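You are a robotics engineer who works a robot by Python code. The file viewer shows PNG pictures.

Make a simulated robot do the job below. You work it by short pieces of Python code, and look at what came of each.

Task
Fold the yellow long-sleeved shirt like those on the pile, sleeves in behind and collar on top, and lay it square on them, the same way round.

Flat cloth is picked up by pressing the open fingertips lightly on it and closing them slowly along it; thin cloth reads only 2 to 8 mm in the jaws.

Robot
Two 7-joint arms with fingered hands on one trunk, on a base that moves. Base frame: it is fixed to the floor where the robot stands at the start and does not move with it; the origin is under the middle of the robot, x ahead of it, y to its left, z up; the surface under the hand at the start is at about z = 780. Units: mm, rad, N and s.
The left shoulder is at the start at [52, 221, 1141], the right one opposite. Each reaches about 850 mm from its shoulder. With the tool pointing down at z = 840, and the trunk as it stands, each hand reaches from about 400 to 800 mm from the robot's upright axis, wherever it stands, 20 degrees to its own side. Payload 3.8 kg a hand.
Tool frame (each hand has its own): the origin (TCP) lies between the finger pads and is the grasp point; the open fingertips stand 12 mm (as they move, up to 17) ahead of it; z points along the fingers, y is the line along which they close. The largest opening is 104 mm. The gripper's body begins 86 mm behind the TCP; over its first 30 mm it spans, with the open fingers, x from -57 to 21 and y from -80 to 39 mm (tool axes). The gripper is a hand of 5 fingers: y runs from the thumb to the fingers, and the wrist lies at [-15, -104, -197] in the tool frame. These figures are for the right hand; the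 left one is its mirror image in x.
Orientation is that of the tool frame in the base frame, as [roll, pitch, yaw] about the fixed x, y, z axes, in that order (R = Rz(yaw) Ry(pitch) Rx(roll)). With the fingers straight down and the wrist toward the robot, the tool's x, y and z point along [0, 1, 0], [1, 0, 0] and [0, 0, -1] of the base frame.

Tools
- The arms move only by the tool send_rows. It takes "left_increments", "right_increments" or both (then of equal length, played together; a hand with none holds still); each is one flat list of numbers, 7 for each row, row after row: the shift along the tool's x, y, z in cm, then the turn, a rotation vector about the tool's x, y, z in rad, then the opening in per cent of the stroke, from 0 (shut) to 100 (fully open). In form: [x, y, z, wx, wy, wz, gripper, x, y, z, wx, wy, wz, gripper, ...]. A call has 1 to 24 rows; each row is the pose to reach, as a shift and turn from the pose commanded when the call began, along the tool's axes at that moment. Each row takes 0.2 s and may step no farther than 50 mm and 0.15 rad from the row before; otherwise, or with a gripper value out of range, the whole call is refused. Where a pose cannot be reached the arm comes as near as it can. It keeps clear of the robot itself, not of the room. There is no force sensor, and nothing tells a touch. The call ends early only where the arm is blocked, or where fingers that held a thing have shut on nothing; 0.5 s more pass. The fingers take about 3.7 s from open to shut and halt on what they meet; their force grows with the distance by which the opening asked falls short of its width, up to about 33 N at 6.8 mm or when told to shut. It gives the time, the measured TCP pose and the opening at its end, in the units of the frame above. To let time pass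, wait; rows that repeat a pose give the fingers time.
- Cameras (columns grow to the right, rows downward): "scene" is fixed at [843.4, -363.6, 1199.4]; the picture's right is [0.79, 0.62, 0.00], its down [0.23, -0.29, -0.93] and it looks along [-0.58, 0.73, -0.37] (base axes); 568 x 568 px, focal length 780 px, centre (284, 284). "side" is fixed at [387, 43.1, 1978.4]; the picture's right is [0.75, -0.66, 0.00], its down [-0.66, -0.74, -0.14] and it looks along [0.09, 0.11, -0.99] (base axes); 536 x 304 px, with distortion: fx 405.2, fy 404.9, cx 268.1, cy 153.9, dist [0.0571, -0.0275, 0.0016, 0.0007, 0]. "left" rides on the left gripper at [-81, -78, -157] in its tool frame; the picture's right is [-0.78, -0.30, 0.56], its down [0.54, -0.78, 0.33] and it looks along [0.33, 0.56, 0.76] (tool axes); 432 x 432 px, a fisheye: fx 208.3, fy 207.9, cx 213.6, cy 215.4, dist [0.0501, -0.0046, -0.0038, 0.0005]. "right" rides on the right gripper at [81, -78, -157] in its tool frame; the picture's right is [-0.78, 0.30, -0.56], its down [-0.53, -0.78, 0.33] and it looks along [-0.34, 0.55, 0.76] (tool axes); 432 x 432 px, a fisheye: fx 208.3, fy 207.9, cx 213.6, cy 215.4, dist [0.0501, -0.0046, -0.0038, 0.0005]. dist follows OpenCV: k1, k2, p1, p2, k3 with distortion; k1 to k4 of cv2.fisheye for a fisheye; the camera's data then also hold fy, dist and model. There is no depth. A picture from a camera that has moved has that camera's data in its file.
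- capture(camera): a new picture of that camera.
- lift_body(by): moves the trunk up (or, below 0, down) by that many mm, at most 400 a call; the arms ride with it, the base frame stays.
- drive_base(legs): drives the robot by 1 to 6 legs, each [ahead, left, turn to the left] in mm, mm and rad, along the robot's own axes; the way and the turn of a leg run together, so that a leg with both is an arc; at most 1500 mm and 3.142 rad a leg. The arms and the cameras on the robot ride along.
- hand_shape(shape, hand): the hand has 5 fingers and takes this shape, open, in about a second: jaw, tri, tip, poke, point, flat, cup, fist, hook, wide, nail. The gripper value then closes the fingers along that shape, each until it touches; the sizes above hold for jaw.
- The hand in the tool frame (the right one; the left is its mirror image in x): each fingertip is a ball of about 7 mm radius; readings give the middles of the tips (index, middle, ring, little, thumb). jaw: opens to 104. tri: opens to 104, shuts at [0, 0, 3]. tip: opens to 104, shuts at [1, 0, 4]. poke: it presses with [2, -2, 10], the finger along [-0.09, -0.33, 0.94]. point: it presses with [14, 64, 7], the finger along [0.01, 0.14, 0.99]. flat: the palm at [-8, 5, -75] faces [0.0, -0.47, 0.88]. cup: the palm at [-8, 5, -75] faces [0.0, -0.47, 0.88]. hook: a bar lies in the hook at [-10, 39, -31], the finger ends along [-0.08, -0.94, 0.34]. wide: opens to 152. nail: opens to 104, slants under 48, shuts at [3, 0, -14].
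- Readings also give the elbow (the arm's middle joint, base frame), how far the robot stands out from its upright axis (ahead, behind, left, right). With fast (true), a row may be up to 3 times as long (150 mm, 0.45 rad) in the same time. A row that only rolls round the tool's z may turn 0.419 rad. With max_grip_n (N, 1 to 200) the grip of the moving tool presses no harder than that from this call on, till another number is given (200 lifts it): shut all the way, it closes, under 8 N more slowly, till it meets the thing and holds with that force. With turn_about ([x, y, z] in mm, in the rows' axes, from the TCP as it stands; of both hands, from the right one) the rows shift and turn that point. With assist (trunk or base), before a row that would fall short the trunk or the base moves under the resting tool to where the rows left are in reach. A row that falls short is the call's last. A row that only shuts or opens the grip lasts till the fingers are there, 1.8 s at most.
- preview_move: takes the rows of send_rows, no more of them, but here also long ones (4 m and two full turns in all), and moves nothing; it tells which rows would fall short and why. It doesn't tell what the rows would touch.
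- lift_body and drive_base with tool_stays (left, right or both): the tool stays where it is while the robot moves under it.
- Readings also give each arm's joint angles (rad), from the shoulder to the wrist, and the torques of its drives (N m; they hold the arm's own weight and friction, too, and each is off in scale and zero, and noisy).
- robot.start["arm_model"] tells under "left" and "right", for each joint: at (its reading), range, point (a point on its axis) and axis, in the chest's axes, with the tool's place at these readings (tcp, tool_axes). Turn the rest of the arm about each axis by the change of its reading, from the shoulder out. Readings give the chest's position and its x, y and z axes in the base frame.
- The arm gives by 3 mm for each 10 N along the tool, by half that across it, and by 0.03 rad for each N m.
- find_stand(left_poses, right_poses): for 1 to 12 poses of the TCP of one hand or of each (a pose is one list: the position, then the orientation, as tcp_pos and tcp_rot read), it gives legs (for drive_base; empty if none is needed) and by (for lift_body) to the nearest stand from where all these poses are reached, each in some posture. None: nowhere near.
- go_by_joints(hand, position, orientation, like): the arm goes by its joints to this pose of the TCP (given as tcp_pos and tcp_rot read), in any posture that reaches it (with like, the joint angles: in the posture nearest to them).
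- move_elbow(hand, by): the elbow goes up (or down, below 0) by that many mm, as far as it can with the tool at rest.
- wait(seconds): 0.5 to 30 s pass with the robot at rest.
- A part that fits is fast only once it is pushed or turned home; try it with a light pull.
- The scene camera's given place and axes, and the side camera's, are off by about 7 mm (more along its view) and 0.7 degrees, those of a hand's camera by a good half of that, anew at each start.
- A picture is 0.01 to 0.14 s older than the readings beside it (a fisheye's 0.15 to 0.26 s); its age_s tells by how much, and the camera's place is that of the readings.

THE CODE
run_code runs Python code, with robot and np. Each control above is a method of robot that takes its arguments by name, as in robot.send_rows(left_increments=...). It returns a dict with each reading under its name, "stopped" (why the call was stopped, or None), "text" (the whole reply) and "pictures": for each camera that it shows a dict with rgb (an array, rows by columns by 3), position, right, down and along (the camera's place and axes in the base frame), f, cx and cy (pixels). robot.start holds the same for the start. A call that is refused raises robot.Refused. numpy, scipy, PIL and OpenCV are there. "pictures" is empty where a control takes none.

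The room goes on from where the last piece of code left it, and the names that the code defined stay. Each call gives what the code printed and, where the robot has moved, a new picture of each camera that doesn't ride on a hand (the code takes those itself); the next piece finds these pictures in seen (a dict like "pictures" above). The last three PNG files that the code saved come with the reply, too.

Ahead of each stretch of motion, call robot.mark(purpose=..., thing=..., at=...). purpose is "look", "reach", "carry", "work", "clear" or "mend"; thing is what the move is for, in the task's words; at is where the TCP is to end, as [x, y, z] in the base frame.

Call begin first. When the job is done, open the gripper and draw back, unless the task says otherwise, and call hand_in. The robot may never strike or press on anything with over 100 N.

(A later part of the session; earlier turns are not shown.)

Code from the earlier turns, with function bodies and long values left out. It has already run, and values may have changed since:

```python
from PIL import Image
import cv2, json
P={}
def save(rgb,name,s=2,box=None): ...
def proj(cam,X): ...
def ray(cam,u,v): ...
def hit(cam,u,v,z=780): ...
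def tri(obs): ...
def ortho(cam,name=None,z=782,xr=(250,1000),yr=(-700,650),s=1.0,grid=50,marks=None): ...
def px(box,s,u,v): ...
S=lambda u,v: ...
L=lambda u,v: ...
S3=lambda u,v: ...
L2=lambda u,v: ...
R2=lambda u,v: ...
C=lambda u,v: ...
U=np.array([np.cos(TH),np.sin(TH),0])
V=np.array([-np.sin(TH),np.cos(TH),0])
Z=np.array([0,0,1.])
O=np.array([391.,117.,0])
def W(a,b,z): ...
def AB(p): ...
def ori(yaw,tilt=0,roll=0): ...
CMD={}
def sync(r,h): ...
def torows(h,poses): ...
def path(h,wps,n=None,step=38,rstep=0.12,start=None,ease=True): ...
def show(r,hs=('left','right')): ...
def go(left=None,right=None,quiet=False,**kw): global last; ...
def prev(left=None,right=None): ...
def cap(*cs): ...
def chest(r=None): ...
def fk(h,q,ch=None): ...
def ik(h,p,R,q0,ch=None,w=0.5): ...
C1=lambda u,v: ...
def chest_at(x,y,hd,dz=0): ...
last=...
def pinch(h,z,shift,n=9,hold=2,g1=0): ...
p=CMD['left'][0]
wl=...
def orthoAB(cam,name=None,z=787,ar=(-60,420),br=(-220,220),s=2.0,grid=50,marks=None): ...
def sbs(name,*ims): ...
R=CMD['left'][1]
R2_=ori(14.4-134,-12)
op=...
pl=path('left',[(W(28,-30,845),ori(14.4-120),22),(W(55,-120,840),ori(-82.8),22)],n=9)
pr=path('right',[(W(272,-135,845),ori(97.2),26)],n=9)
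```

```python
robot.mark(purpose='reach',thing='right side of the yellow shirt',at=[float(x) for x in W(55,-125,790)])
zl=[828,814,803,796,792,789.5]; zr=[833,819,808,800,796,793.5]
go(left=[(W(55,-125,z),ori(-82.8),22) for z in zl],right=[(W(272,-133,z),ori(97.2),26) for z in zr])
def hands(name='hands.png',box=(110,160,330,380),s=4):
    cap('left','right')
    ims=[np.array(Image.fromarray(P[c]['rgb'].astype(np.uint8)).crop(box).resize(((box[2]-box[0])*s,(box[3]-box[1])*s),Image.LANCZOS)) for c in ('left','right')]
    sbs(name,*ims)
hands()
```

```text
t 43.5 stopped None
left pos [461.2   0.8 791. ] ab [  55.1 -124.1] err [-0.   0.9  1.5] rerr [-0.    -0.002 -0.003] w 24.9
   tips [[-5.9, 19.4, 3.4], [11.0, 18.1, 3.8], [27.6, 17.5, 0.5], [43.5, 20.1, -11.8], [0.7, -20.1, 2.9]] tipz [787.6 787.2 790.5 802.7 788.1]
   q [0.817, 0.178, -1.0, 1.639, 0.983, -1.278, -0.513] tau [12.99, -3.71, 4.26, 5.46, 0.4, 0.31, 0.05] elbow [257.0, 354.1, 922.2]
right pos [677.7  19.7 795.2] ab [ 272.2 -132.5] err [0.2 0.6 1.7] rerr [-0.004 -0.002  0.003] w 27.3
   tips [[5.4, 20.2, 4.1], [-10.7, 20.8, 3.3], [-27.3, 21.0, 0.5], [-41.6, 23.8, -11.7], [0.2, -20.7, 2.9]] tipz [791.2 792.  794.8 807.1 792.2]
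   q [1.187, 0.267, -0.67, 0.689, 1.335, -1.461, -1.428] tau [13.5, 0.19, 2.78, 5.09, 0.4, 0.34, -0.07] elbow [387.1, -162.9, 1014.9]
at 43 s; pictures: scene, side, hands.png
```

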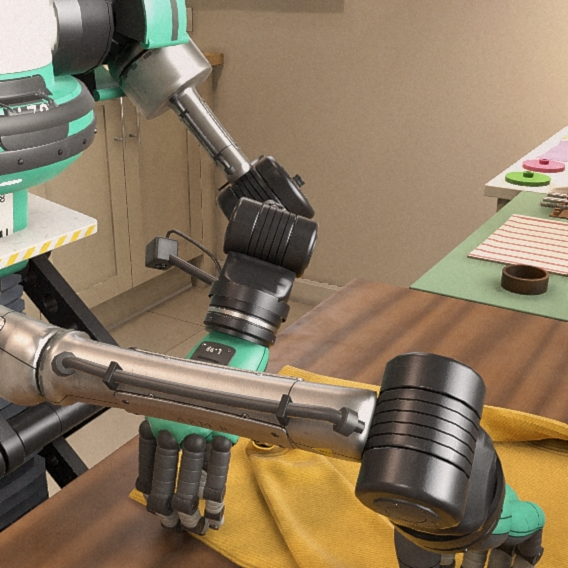

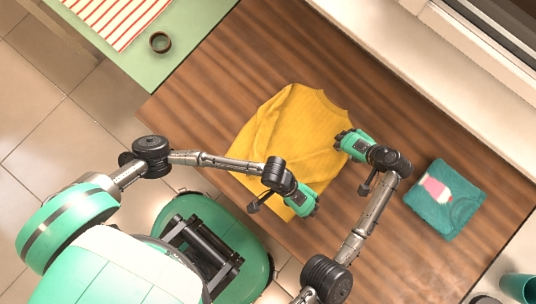

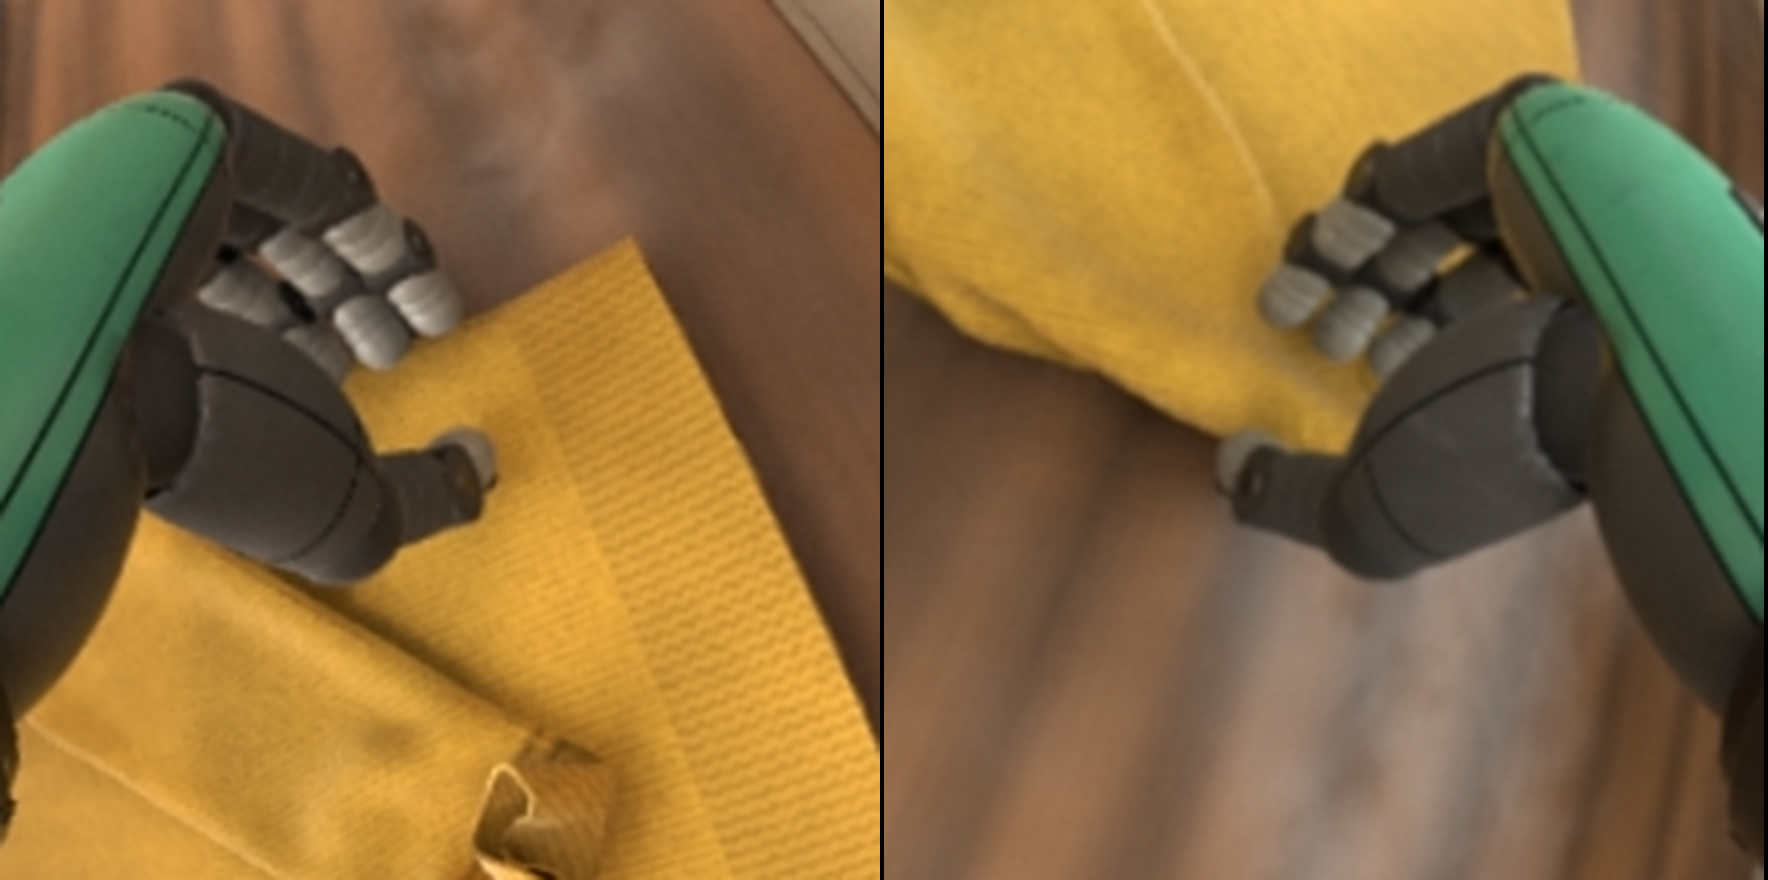

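```python
go(left=pinch('left',789.5,-8,n=7),right=pinch('right',793.5,7,n=7),max_grip_n=14)
hands('a.png')
robot.mark(purpose='work',thing='right side of the yellow shirt',at=[float(x) for x in W(55,-60,803)])
go(left=path('left',[(W(55,-108,812),ori(-82.8,3),0)],n=4),right=path('right',[(W(272,-116,818),ori(97.2,-4),0)],n=4))
hands()
```

```text
t 45.8 stopped None
left pos [460.4   8.6 790.1] ab [  55.3 -116.2] err [0.2 0.8 0.6] rerr [-0.002 -0.003 -0.003] w 7.5
   tips [[-5.8, 8.7, 3.1], [10.6, 6.6, 2.7], [26.9, 4.7, -0.1], [43.1, 7.4, -11.8], [-0.2, 1.3, -2.3]] tipz [787.  787.4 790.1 801.8 792.4]
   q [0.81, 0.201, -0.991, 1.656, 0.993, -1.279, -0.52] tau [13.99, -3.41, 5.34, 6.63, 0.36, 0.4, 0.06] elbow [254.1, 360.3, 921.0]
right pos [676.3  25.8 794.8] ab [ 271.6 -126.2] err [-0.3 -0.3  1.3] rerr [0.    0.    0.004] w 11.0
   tips [[5.3, 11.1, 2.9], [-10.8, 11.5, 1.7], [-27.2, 8.3, 0.5], [-43.0, 10.2, -12.3], [2.1, -5.2, -0.1]] tipz [791.9 793.1 794.3 807.1 794.9]
   q [1.183, 0.26, -0.674, 0.7, 1.33, -1.456, -1.414] tau [13.71, 0.02, 2.78, 5.6, 0.46, 0.38, 0.06] elbow [385.9, -161.0, 1014.0]
STOPPED clock: 47.3
left_tcp_pos: [459.5, 17.7, 811.9]
left_tcp_rot: [3.088, 0.0, 0.129]
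left_width: 0.0
left_shape: jaw
left_fingertips: [[-6.6, 6.3, 3.9], [10.6, 4.1, 3.8], [26.0, 3.2, -0.3], [42.2, 6.2, -12.0], [-0.1, -5.7, 3.0]]
left_joint angles: [0.798, 0.246, -0.946, 1.731, 1.037, -1.283, -0.524]
left_joint torques: [14.29, -3.66, 5.61, 6.65, 0.45, 0.53, 0.07]
left_elbow: [249.2, 373.0, 921.0]
right_tcp_pos: [674.7, 35.7, 817.7]
right_tcp_rot: [-3.072, 0.0, -3.019]
right_width: 7.9
right_shape: jaw
right_fingertips: [[5.7, 11.6, 3.9], [-10.5, 10.1, 3.0], [-27.3, 5.8, 0.4], [-43.2, 8.0, -12.3], [0.9, -3.5, 0.4]]
right_joint angles: [1.208, 0.258, -0.707, 0.785, 1.281, -1.489, -1.304]
right_joint torques: [16.19, 0.3, 4.21, 5.63, 0.76, 0.42, -0.02]
right_elbow: [388.9, -159.1, 1018.9]
left joints allow a turn about the tool's z of: [2.618, -1.92]
right joints allow a turn about the tool's z of: [3.142, -0.175]
trunk travel left (down, up): [-219.0, 237.0]
robot x, y, heading: [45.1, 79.4, 0.122]
stands out: [680.0, 360.0, 350.0, 360.0]
chest position: [56.5, 78.2, 1146.3]
chest axes: [[0.9813, 0.1228, -0.1481], [-0.1242, 0.9923, 0.0001], [0.147, 0.0183, 0.989]]
stopped in row 4 (left hand): the held thing left the tool; the commanded pose is now the measured one
t 47.3 stopped stopped in row 4 (left hand): the held thing left the tool; the commanded pose is now the measured one
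left pos [459.5  17.7 811.9] ab [  55.5 -107.1] err [ 0.4  1.  -0.1] rerr [-0.001  0.    -0.003] w 0.0
   tips [[-6.6, 6.3, 3.9], [10.6, 4.1, 3.8], [26.0, 3.2, -0.3], [42.2, 6.2, -12.0], [-0.1, -5.7, 3.0]] tipz [808.3 808.3 812.4 824.2 808.6]
   q [0.798, 0.246, -0.946, 1.731, 1.037, -1.283, -0.524] tau [14.29, -3.66, 5.61, 6.65, 0.45, 0.53, 0.07] elbow [249.2, 373.0, 921.0]
right pos [674.7  35.7 817.7] ab [ 271.3 -116.2] err [-0.7 -0.3 -0.3] rerr [-0.     0.     0.003] w 7.9
   tips [[5.7, 11.6, 3.9], [-10.5, 10.1, 3.0], [-27.3, 5.8, 0.4], [-43.2, 8.0, -12.3], [0.9, -3.5, 0.4]] tipz [813.  814.  816.9 829.4 817.5]
   q [1.208, 0.258, -0.707, 0.785, 1.281, -1.489, -1.304] tau [16.19, 0.3, 4.21, 5.63, 0.76, 0.42, -0.02] elbow [388.9, -159.1, 1018.9]
at 48 s; pictures: scene, side, a.png, hands.png
```

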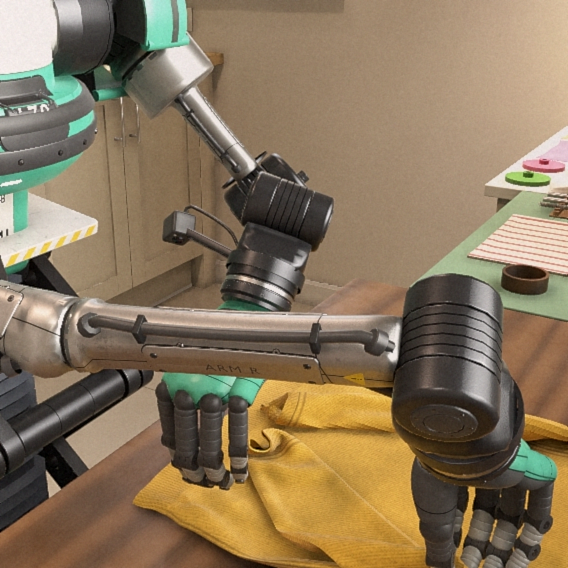

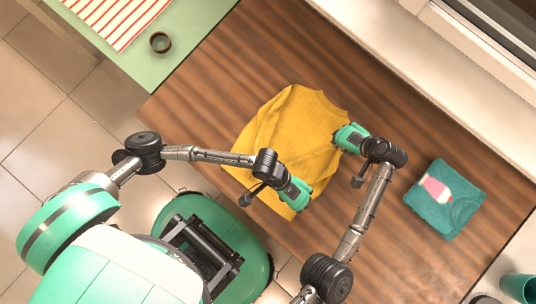

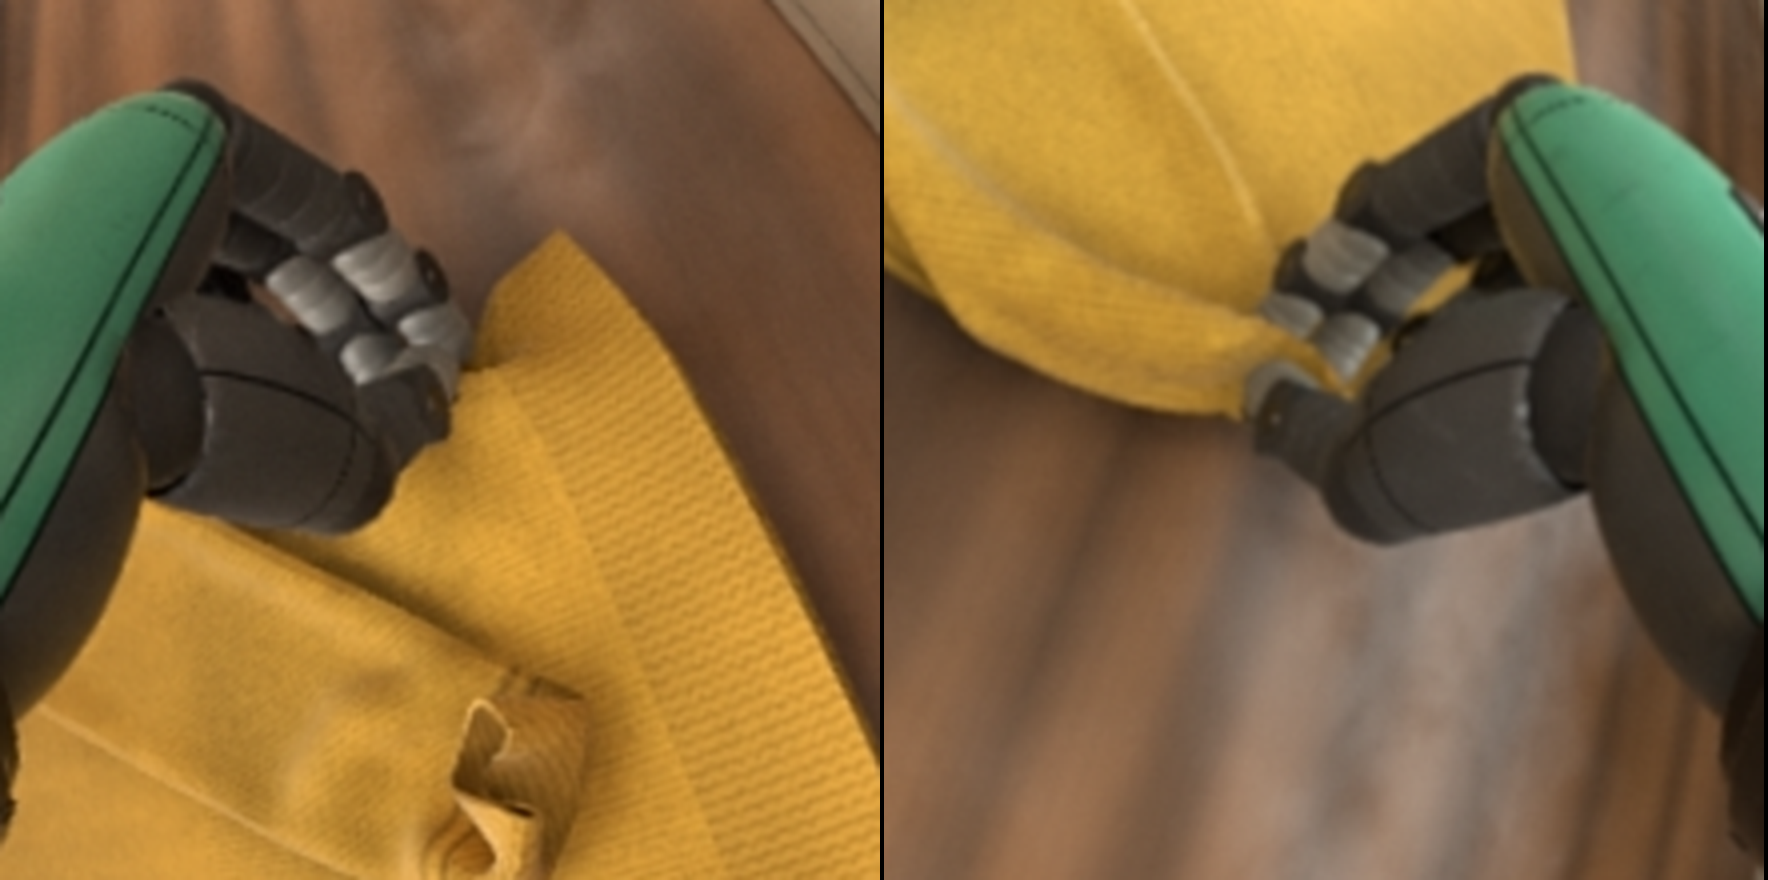

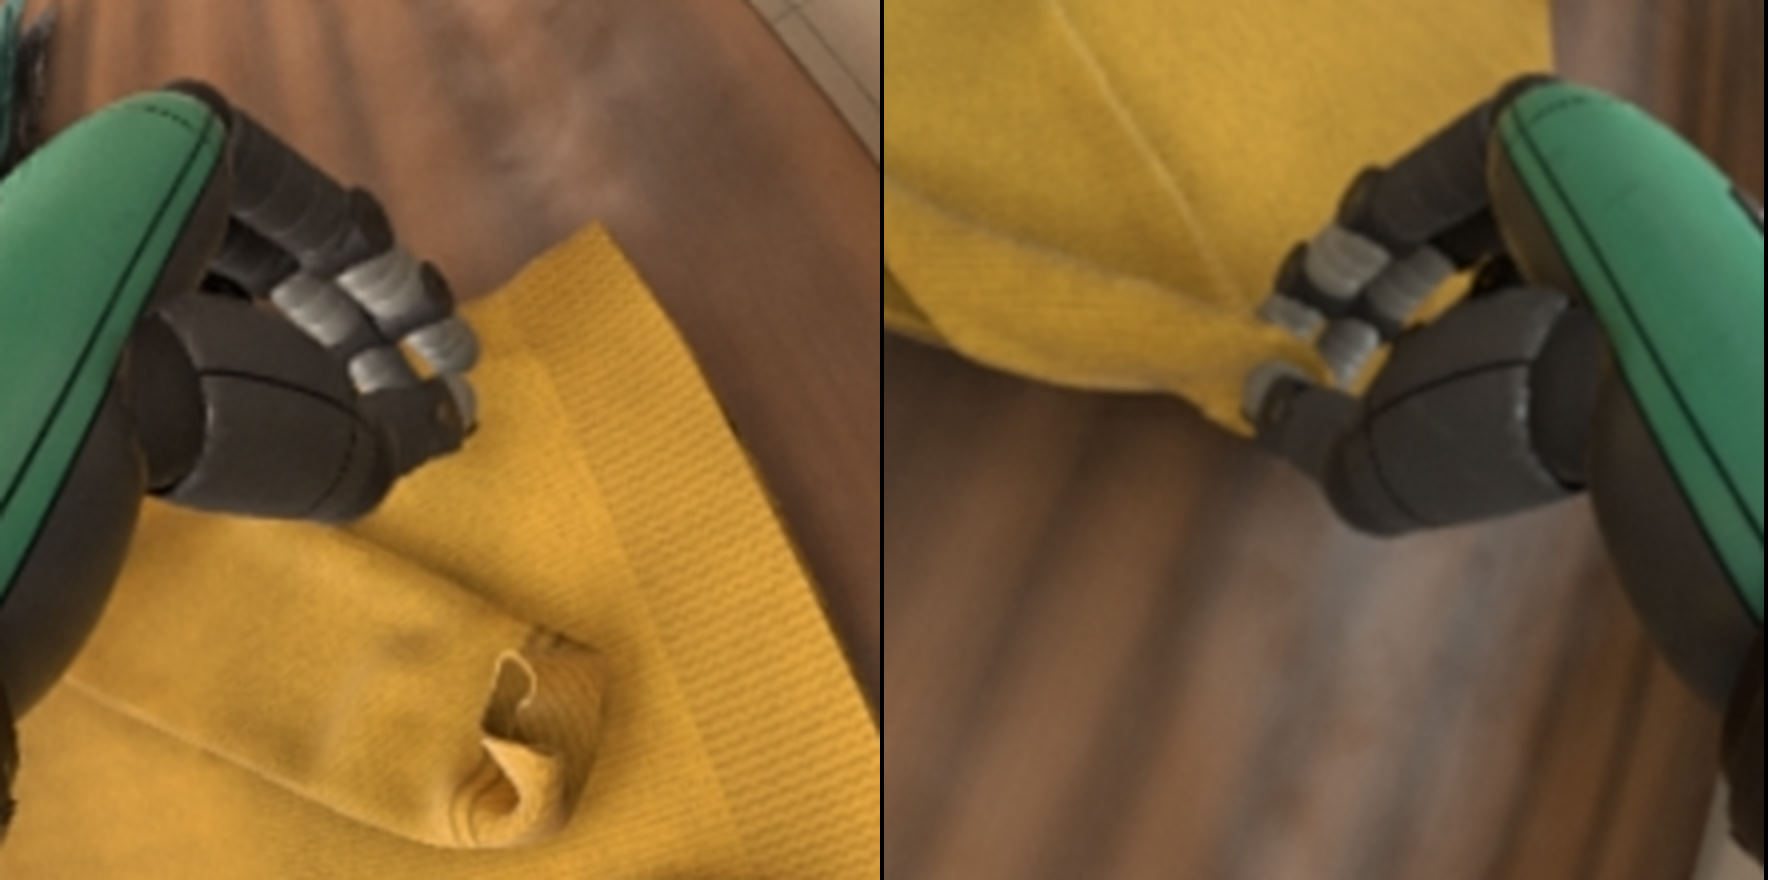

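```python
for h in ('left','right'): sync(last,h)
cap('side','scene')
sbs('a.png',*[orthoAB(P[c],s=3,ar=(-30,250),br=(-190,20),z=785) for c in ('side','left','right')])
save(P['scene']['rgb'],'b.png',4,(110,380,400,568))
```

```text
at 48 s; pictures: a.png, b.png
```

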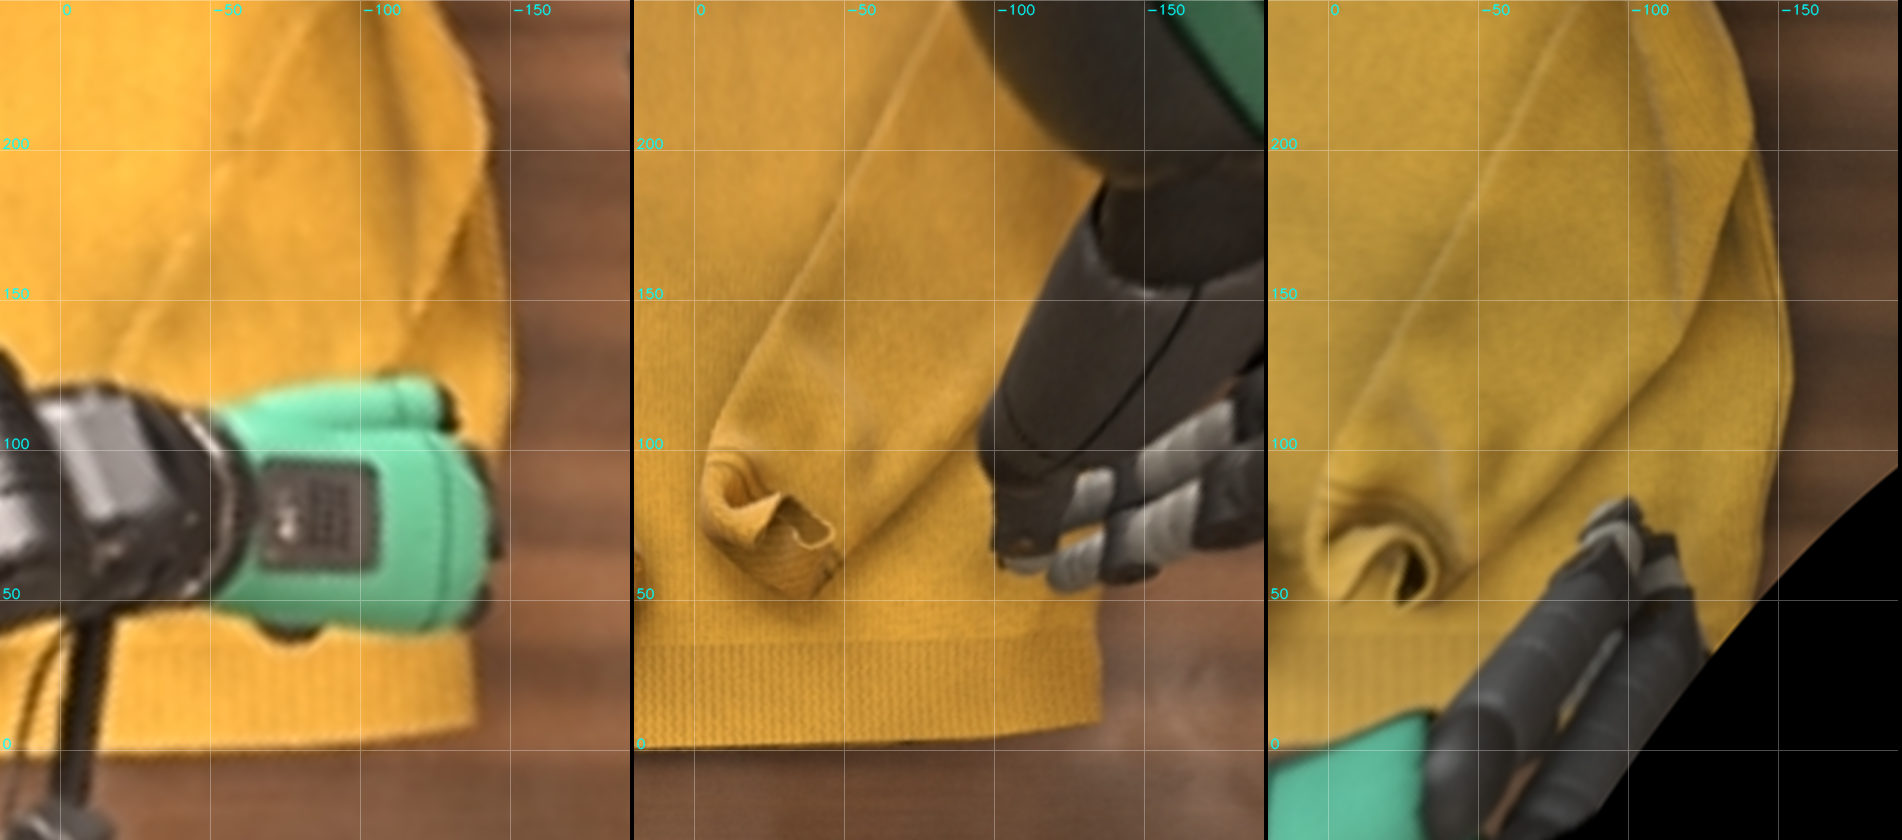

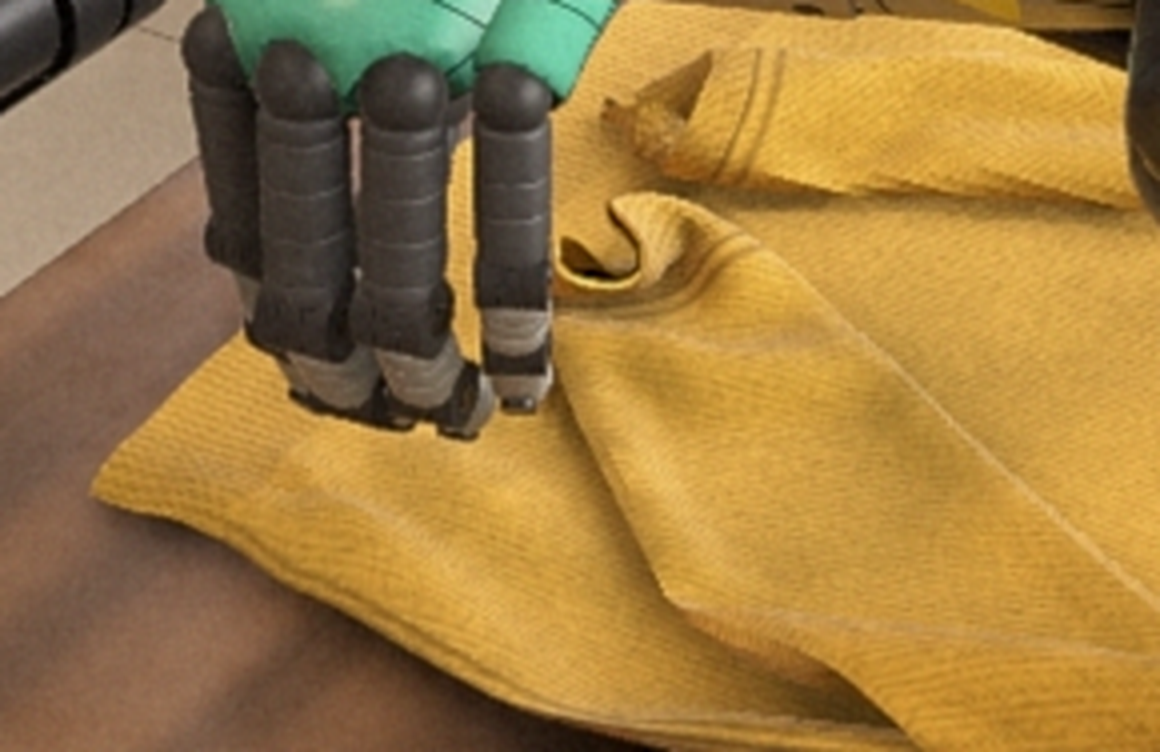

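```python
robot.mark(purpose='mend',thing='right side of the yellow shirt',at=[float(x) for x in W(52,-112,790)])
R=ori(-82.8,2)
go(left=[(W(55,-108,812),R,8),(W(54,-109,812),R,15),(W(53,-110,811),R,22),(W(52,-111,808),R,28),(W(52,-112,803),R,33),(W(52,-112,797),R,33),(W(52,-112,792),R,33),(W(52,-112,789.5),R,33)])
hands('a.png')
```

```text
t 49.6 stopped None
left pos [456.5  12.4 792. ] ab [  51.9 -112. ] err [-0.1 -0.   2.5] rerr [ 0.001  0.    -0.003] w 35.6
   tips [[-6.3, 24.5, 4.1], [11.6, 24.0, 4.1], [27.2, 25.2, 0.7], [42.2, 26.6, -11.9], [1.2, -24.5, 3.2]] tipz [788.7 788.7 792.1 804.8 788. ]
   q [0.784, 0.23, -0.977, 1.695, 1.005, -1.258, -0.531] tau [12.57, -2.83, 3.97, 5.09, 0.12, 0.32, 0.05] elbow [247.1, 368.0, 917.2]
at 50 s; pictures: scene, side, a.png
```

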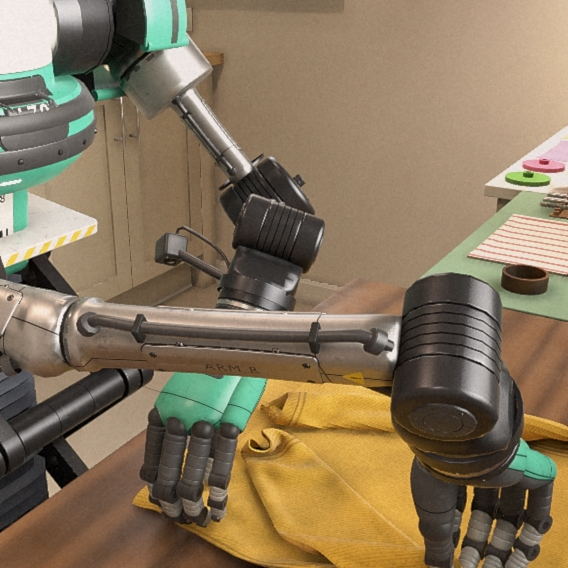

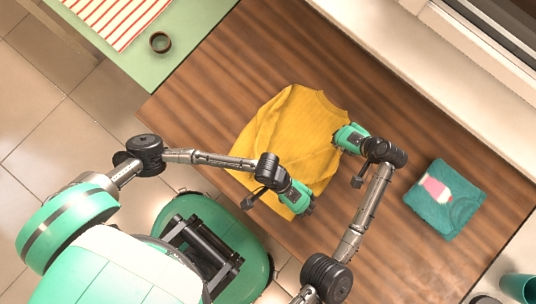

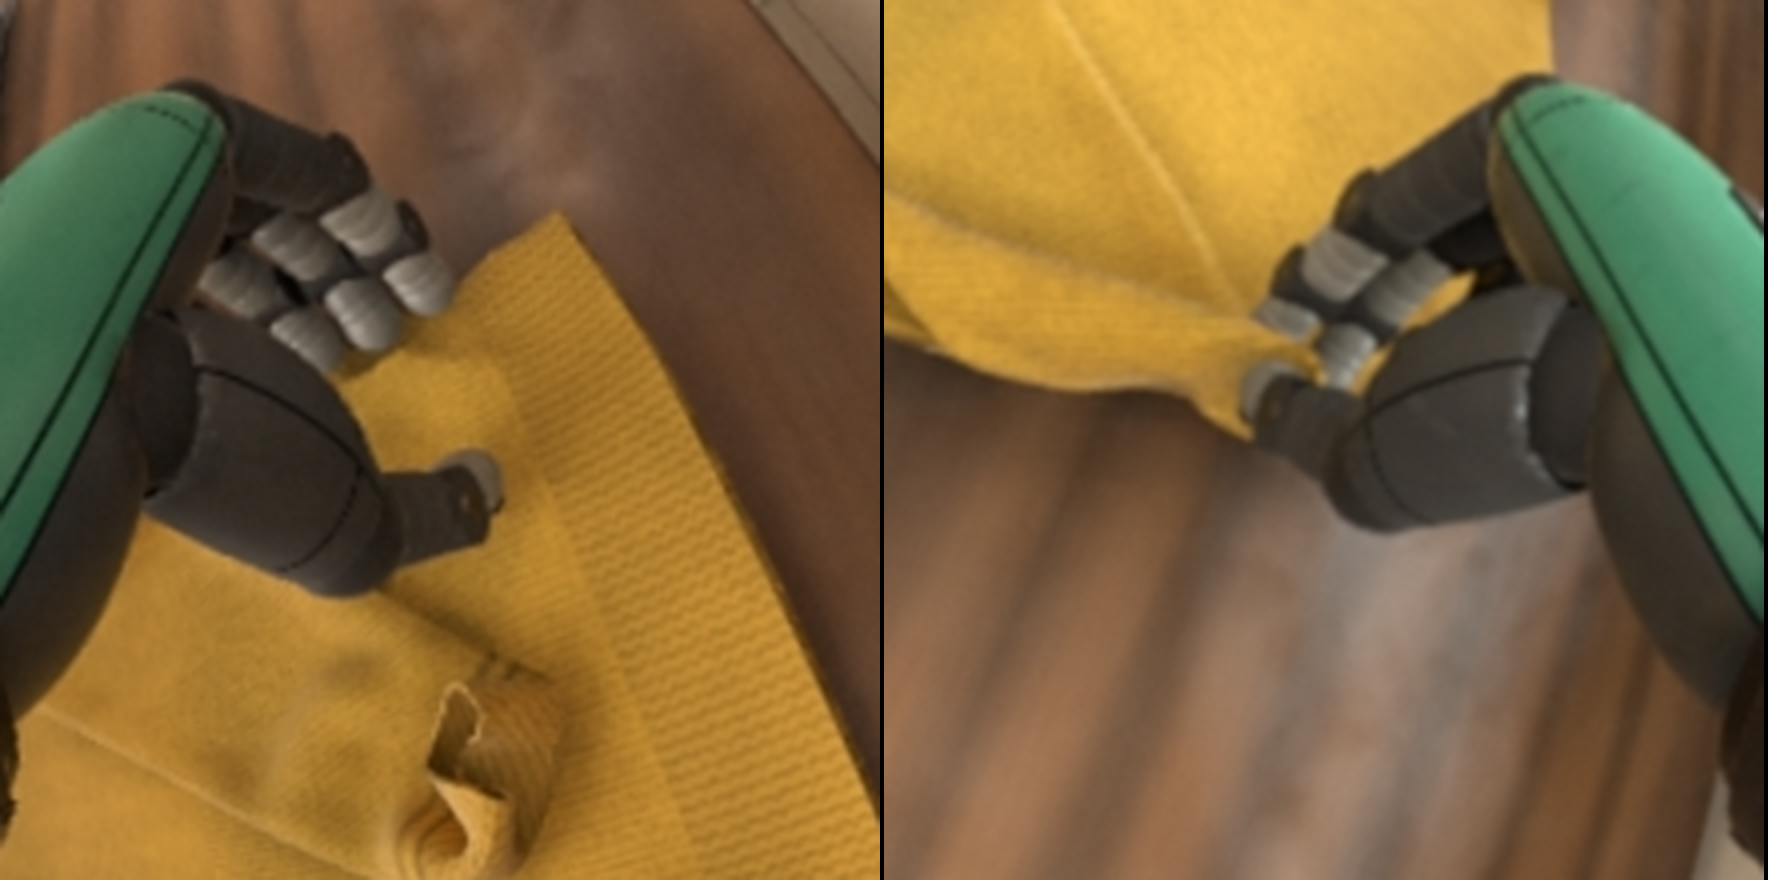

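```python
go(left=pinch('left',789.5,-7,n=9),max_grip_n=14)
hands('a.png')
```

```text
t 53.0 stopped None
left pos [455.5  19.3 790.9] ab [  51.7 -105. ] err [-0.2 -0.   1.4] rerr [-0.002  0.    -0.003] w 5.9
   tips [[-6.4, 11.1, 3.9], [10.9, 9.5, 4.5], [27.1, 5.6, 0.4], [43.4, 7.9, -11.5], [-1.0, -2.9, -0.4]] tipz [787.4 786.8 790.7 802.7 791.2]
   q [0.775, 0.251, -0.969, 1.712, 1.014, -1.257, -0.539] tau [12.18, -1.6, 4.42, 5.84, 0.19, 0.11, 0.02] elbow [242.9, 373.9, 917.0]
at 53 s; pictures: scene, side, a.png
```

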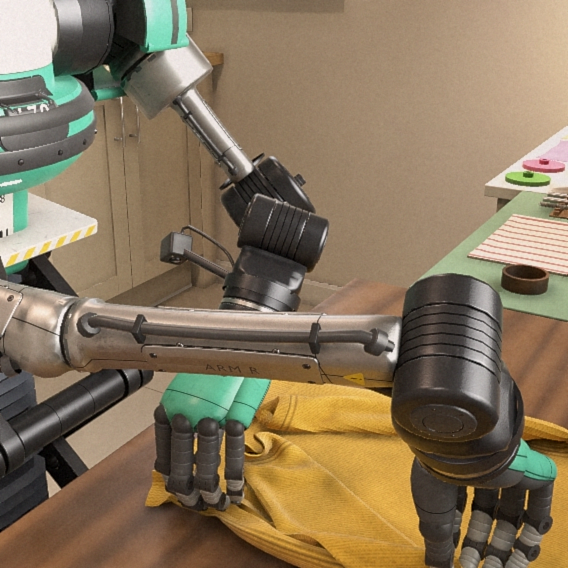

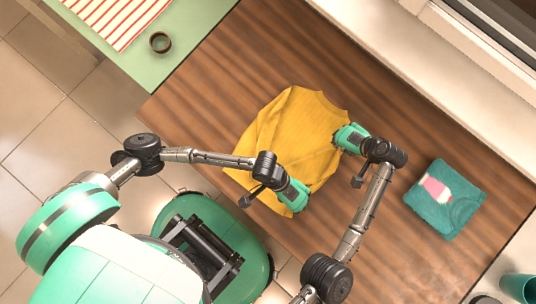

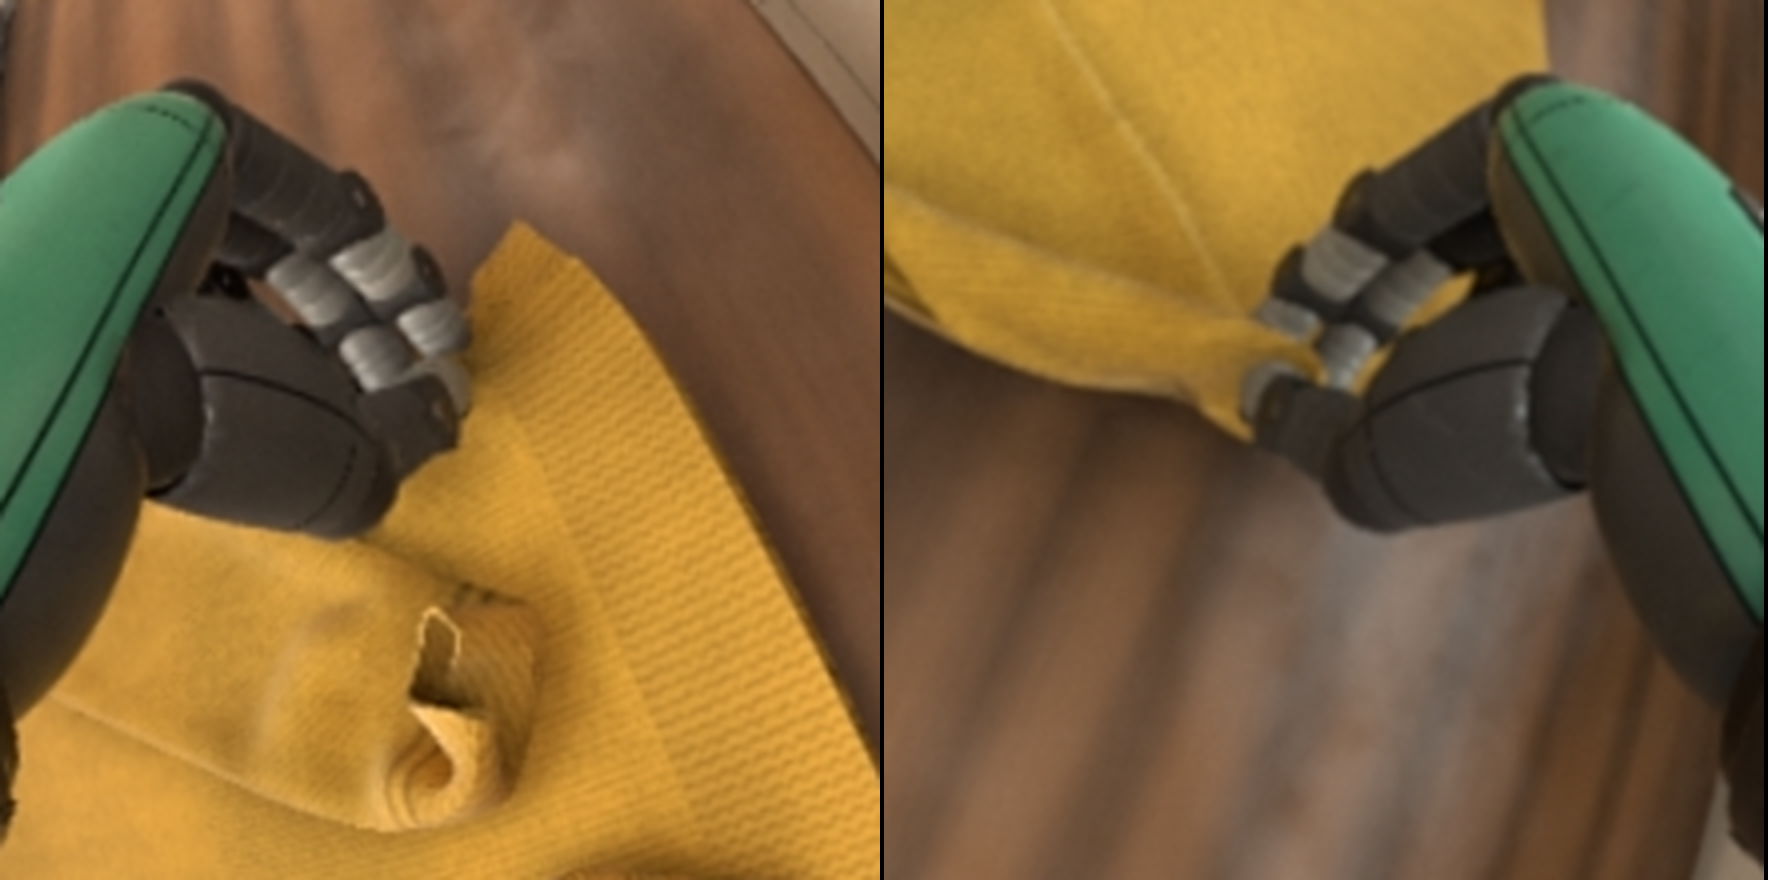

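```python
show(last)
robot.mark(purpose='work',thing='right side of the yellow shirt',at=[float(x) for x in W(52,-58,803)])
go(left=path('left',[(W(52,-99,812),ori(-82.8,5),0)],n=5))
hands('a.png')
cap('scene','side')
save(P['scene']['rgb'],'b.png',4,(110,380,400,568))
sbs('c.png',*[orthoAB(P[c],s=1.6,br=(-200,180)) for c in ('side','left','right')])
```

```text
t 53.0 stopped None
left pos [455.5  19.3 790.9] ab [  51.7 -105. ] err [-0.2 -0.   1.4] rerr [-0.002  0.    -0.003] w 5.9
   tips [[-6.4, 11.1, 3.9], [10.9, 9.5, 4.5], [27.1, 5.6, 0.4], [43.4, 7.9, -11.5], [-1.0, -2.9, -0.4]] tipz [787.4 786.8 790.7 802.7 791.2]
   q [0.775, 0.251, -0.969, 1.712, 1.014, -1.257, -0.539] tau [12.18, -1.6, 4.42, 5.84, 0.19, 0.11, 0.02] elbow [242.9, 373.9, 917.0]
right pos [674.6  35.8 817.8] ab [ 271.2 -116.1] err [-0.1  0.1  0.1] rerr [-0.    -0.002  0.   ] w 5.3
   tips [[6.5, 11.1, 3.4], [-11.1, 8.8, 2.9], [-27.2, 5.0, 1.1], [-43.2, 7.0, -12.5], [2.0, -4.8, 1.1]] tipz [813.6 814.3 816.4 829.9 817. ]
   q [1.208, 0.258, -0.707, 0.784, 1.281, -1.489, -1.304] tau [16.24, -0.44, 4.06, 5.65, 0.75, 0.43, 0.0] elbow [389.1, -159.0, 1019.0]
t 54.4 stopped None
left pos [455.   25.1 812. ] ab [ 52.  -99.2] err [ 0.  -0.2  0. ] rerr [ 0.005  0.002 -0.003] w 5.7
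   tips [[-6.5, 11.3, 3.4], [10.9, 9.5, 4.5], [26.8, 5.0, 0.4], [43.4, 7.1, -12.0], [-1.1, -2.3, -0.5]] tipz [809.5 808.3 812.1 824.6 812.3]
   q [0.77, 0.283, -0.929, 1.77, 1.056, -1.262, -0.541] tau [14.18, -3.01, 5.79, 7.07, 0.48, 0.51, 0.09] elbow [240.9, 384.0, 918.1]
at 55 s; pictures: scene, side, a.png, b.png, c.png
```

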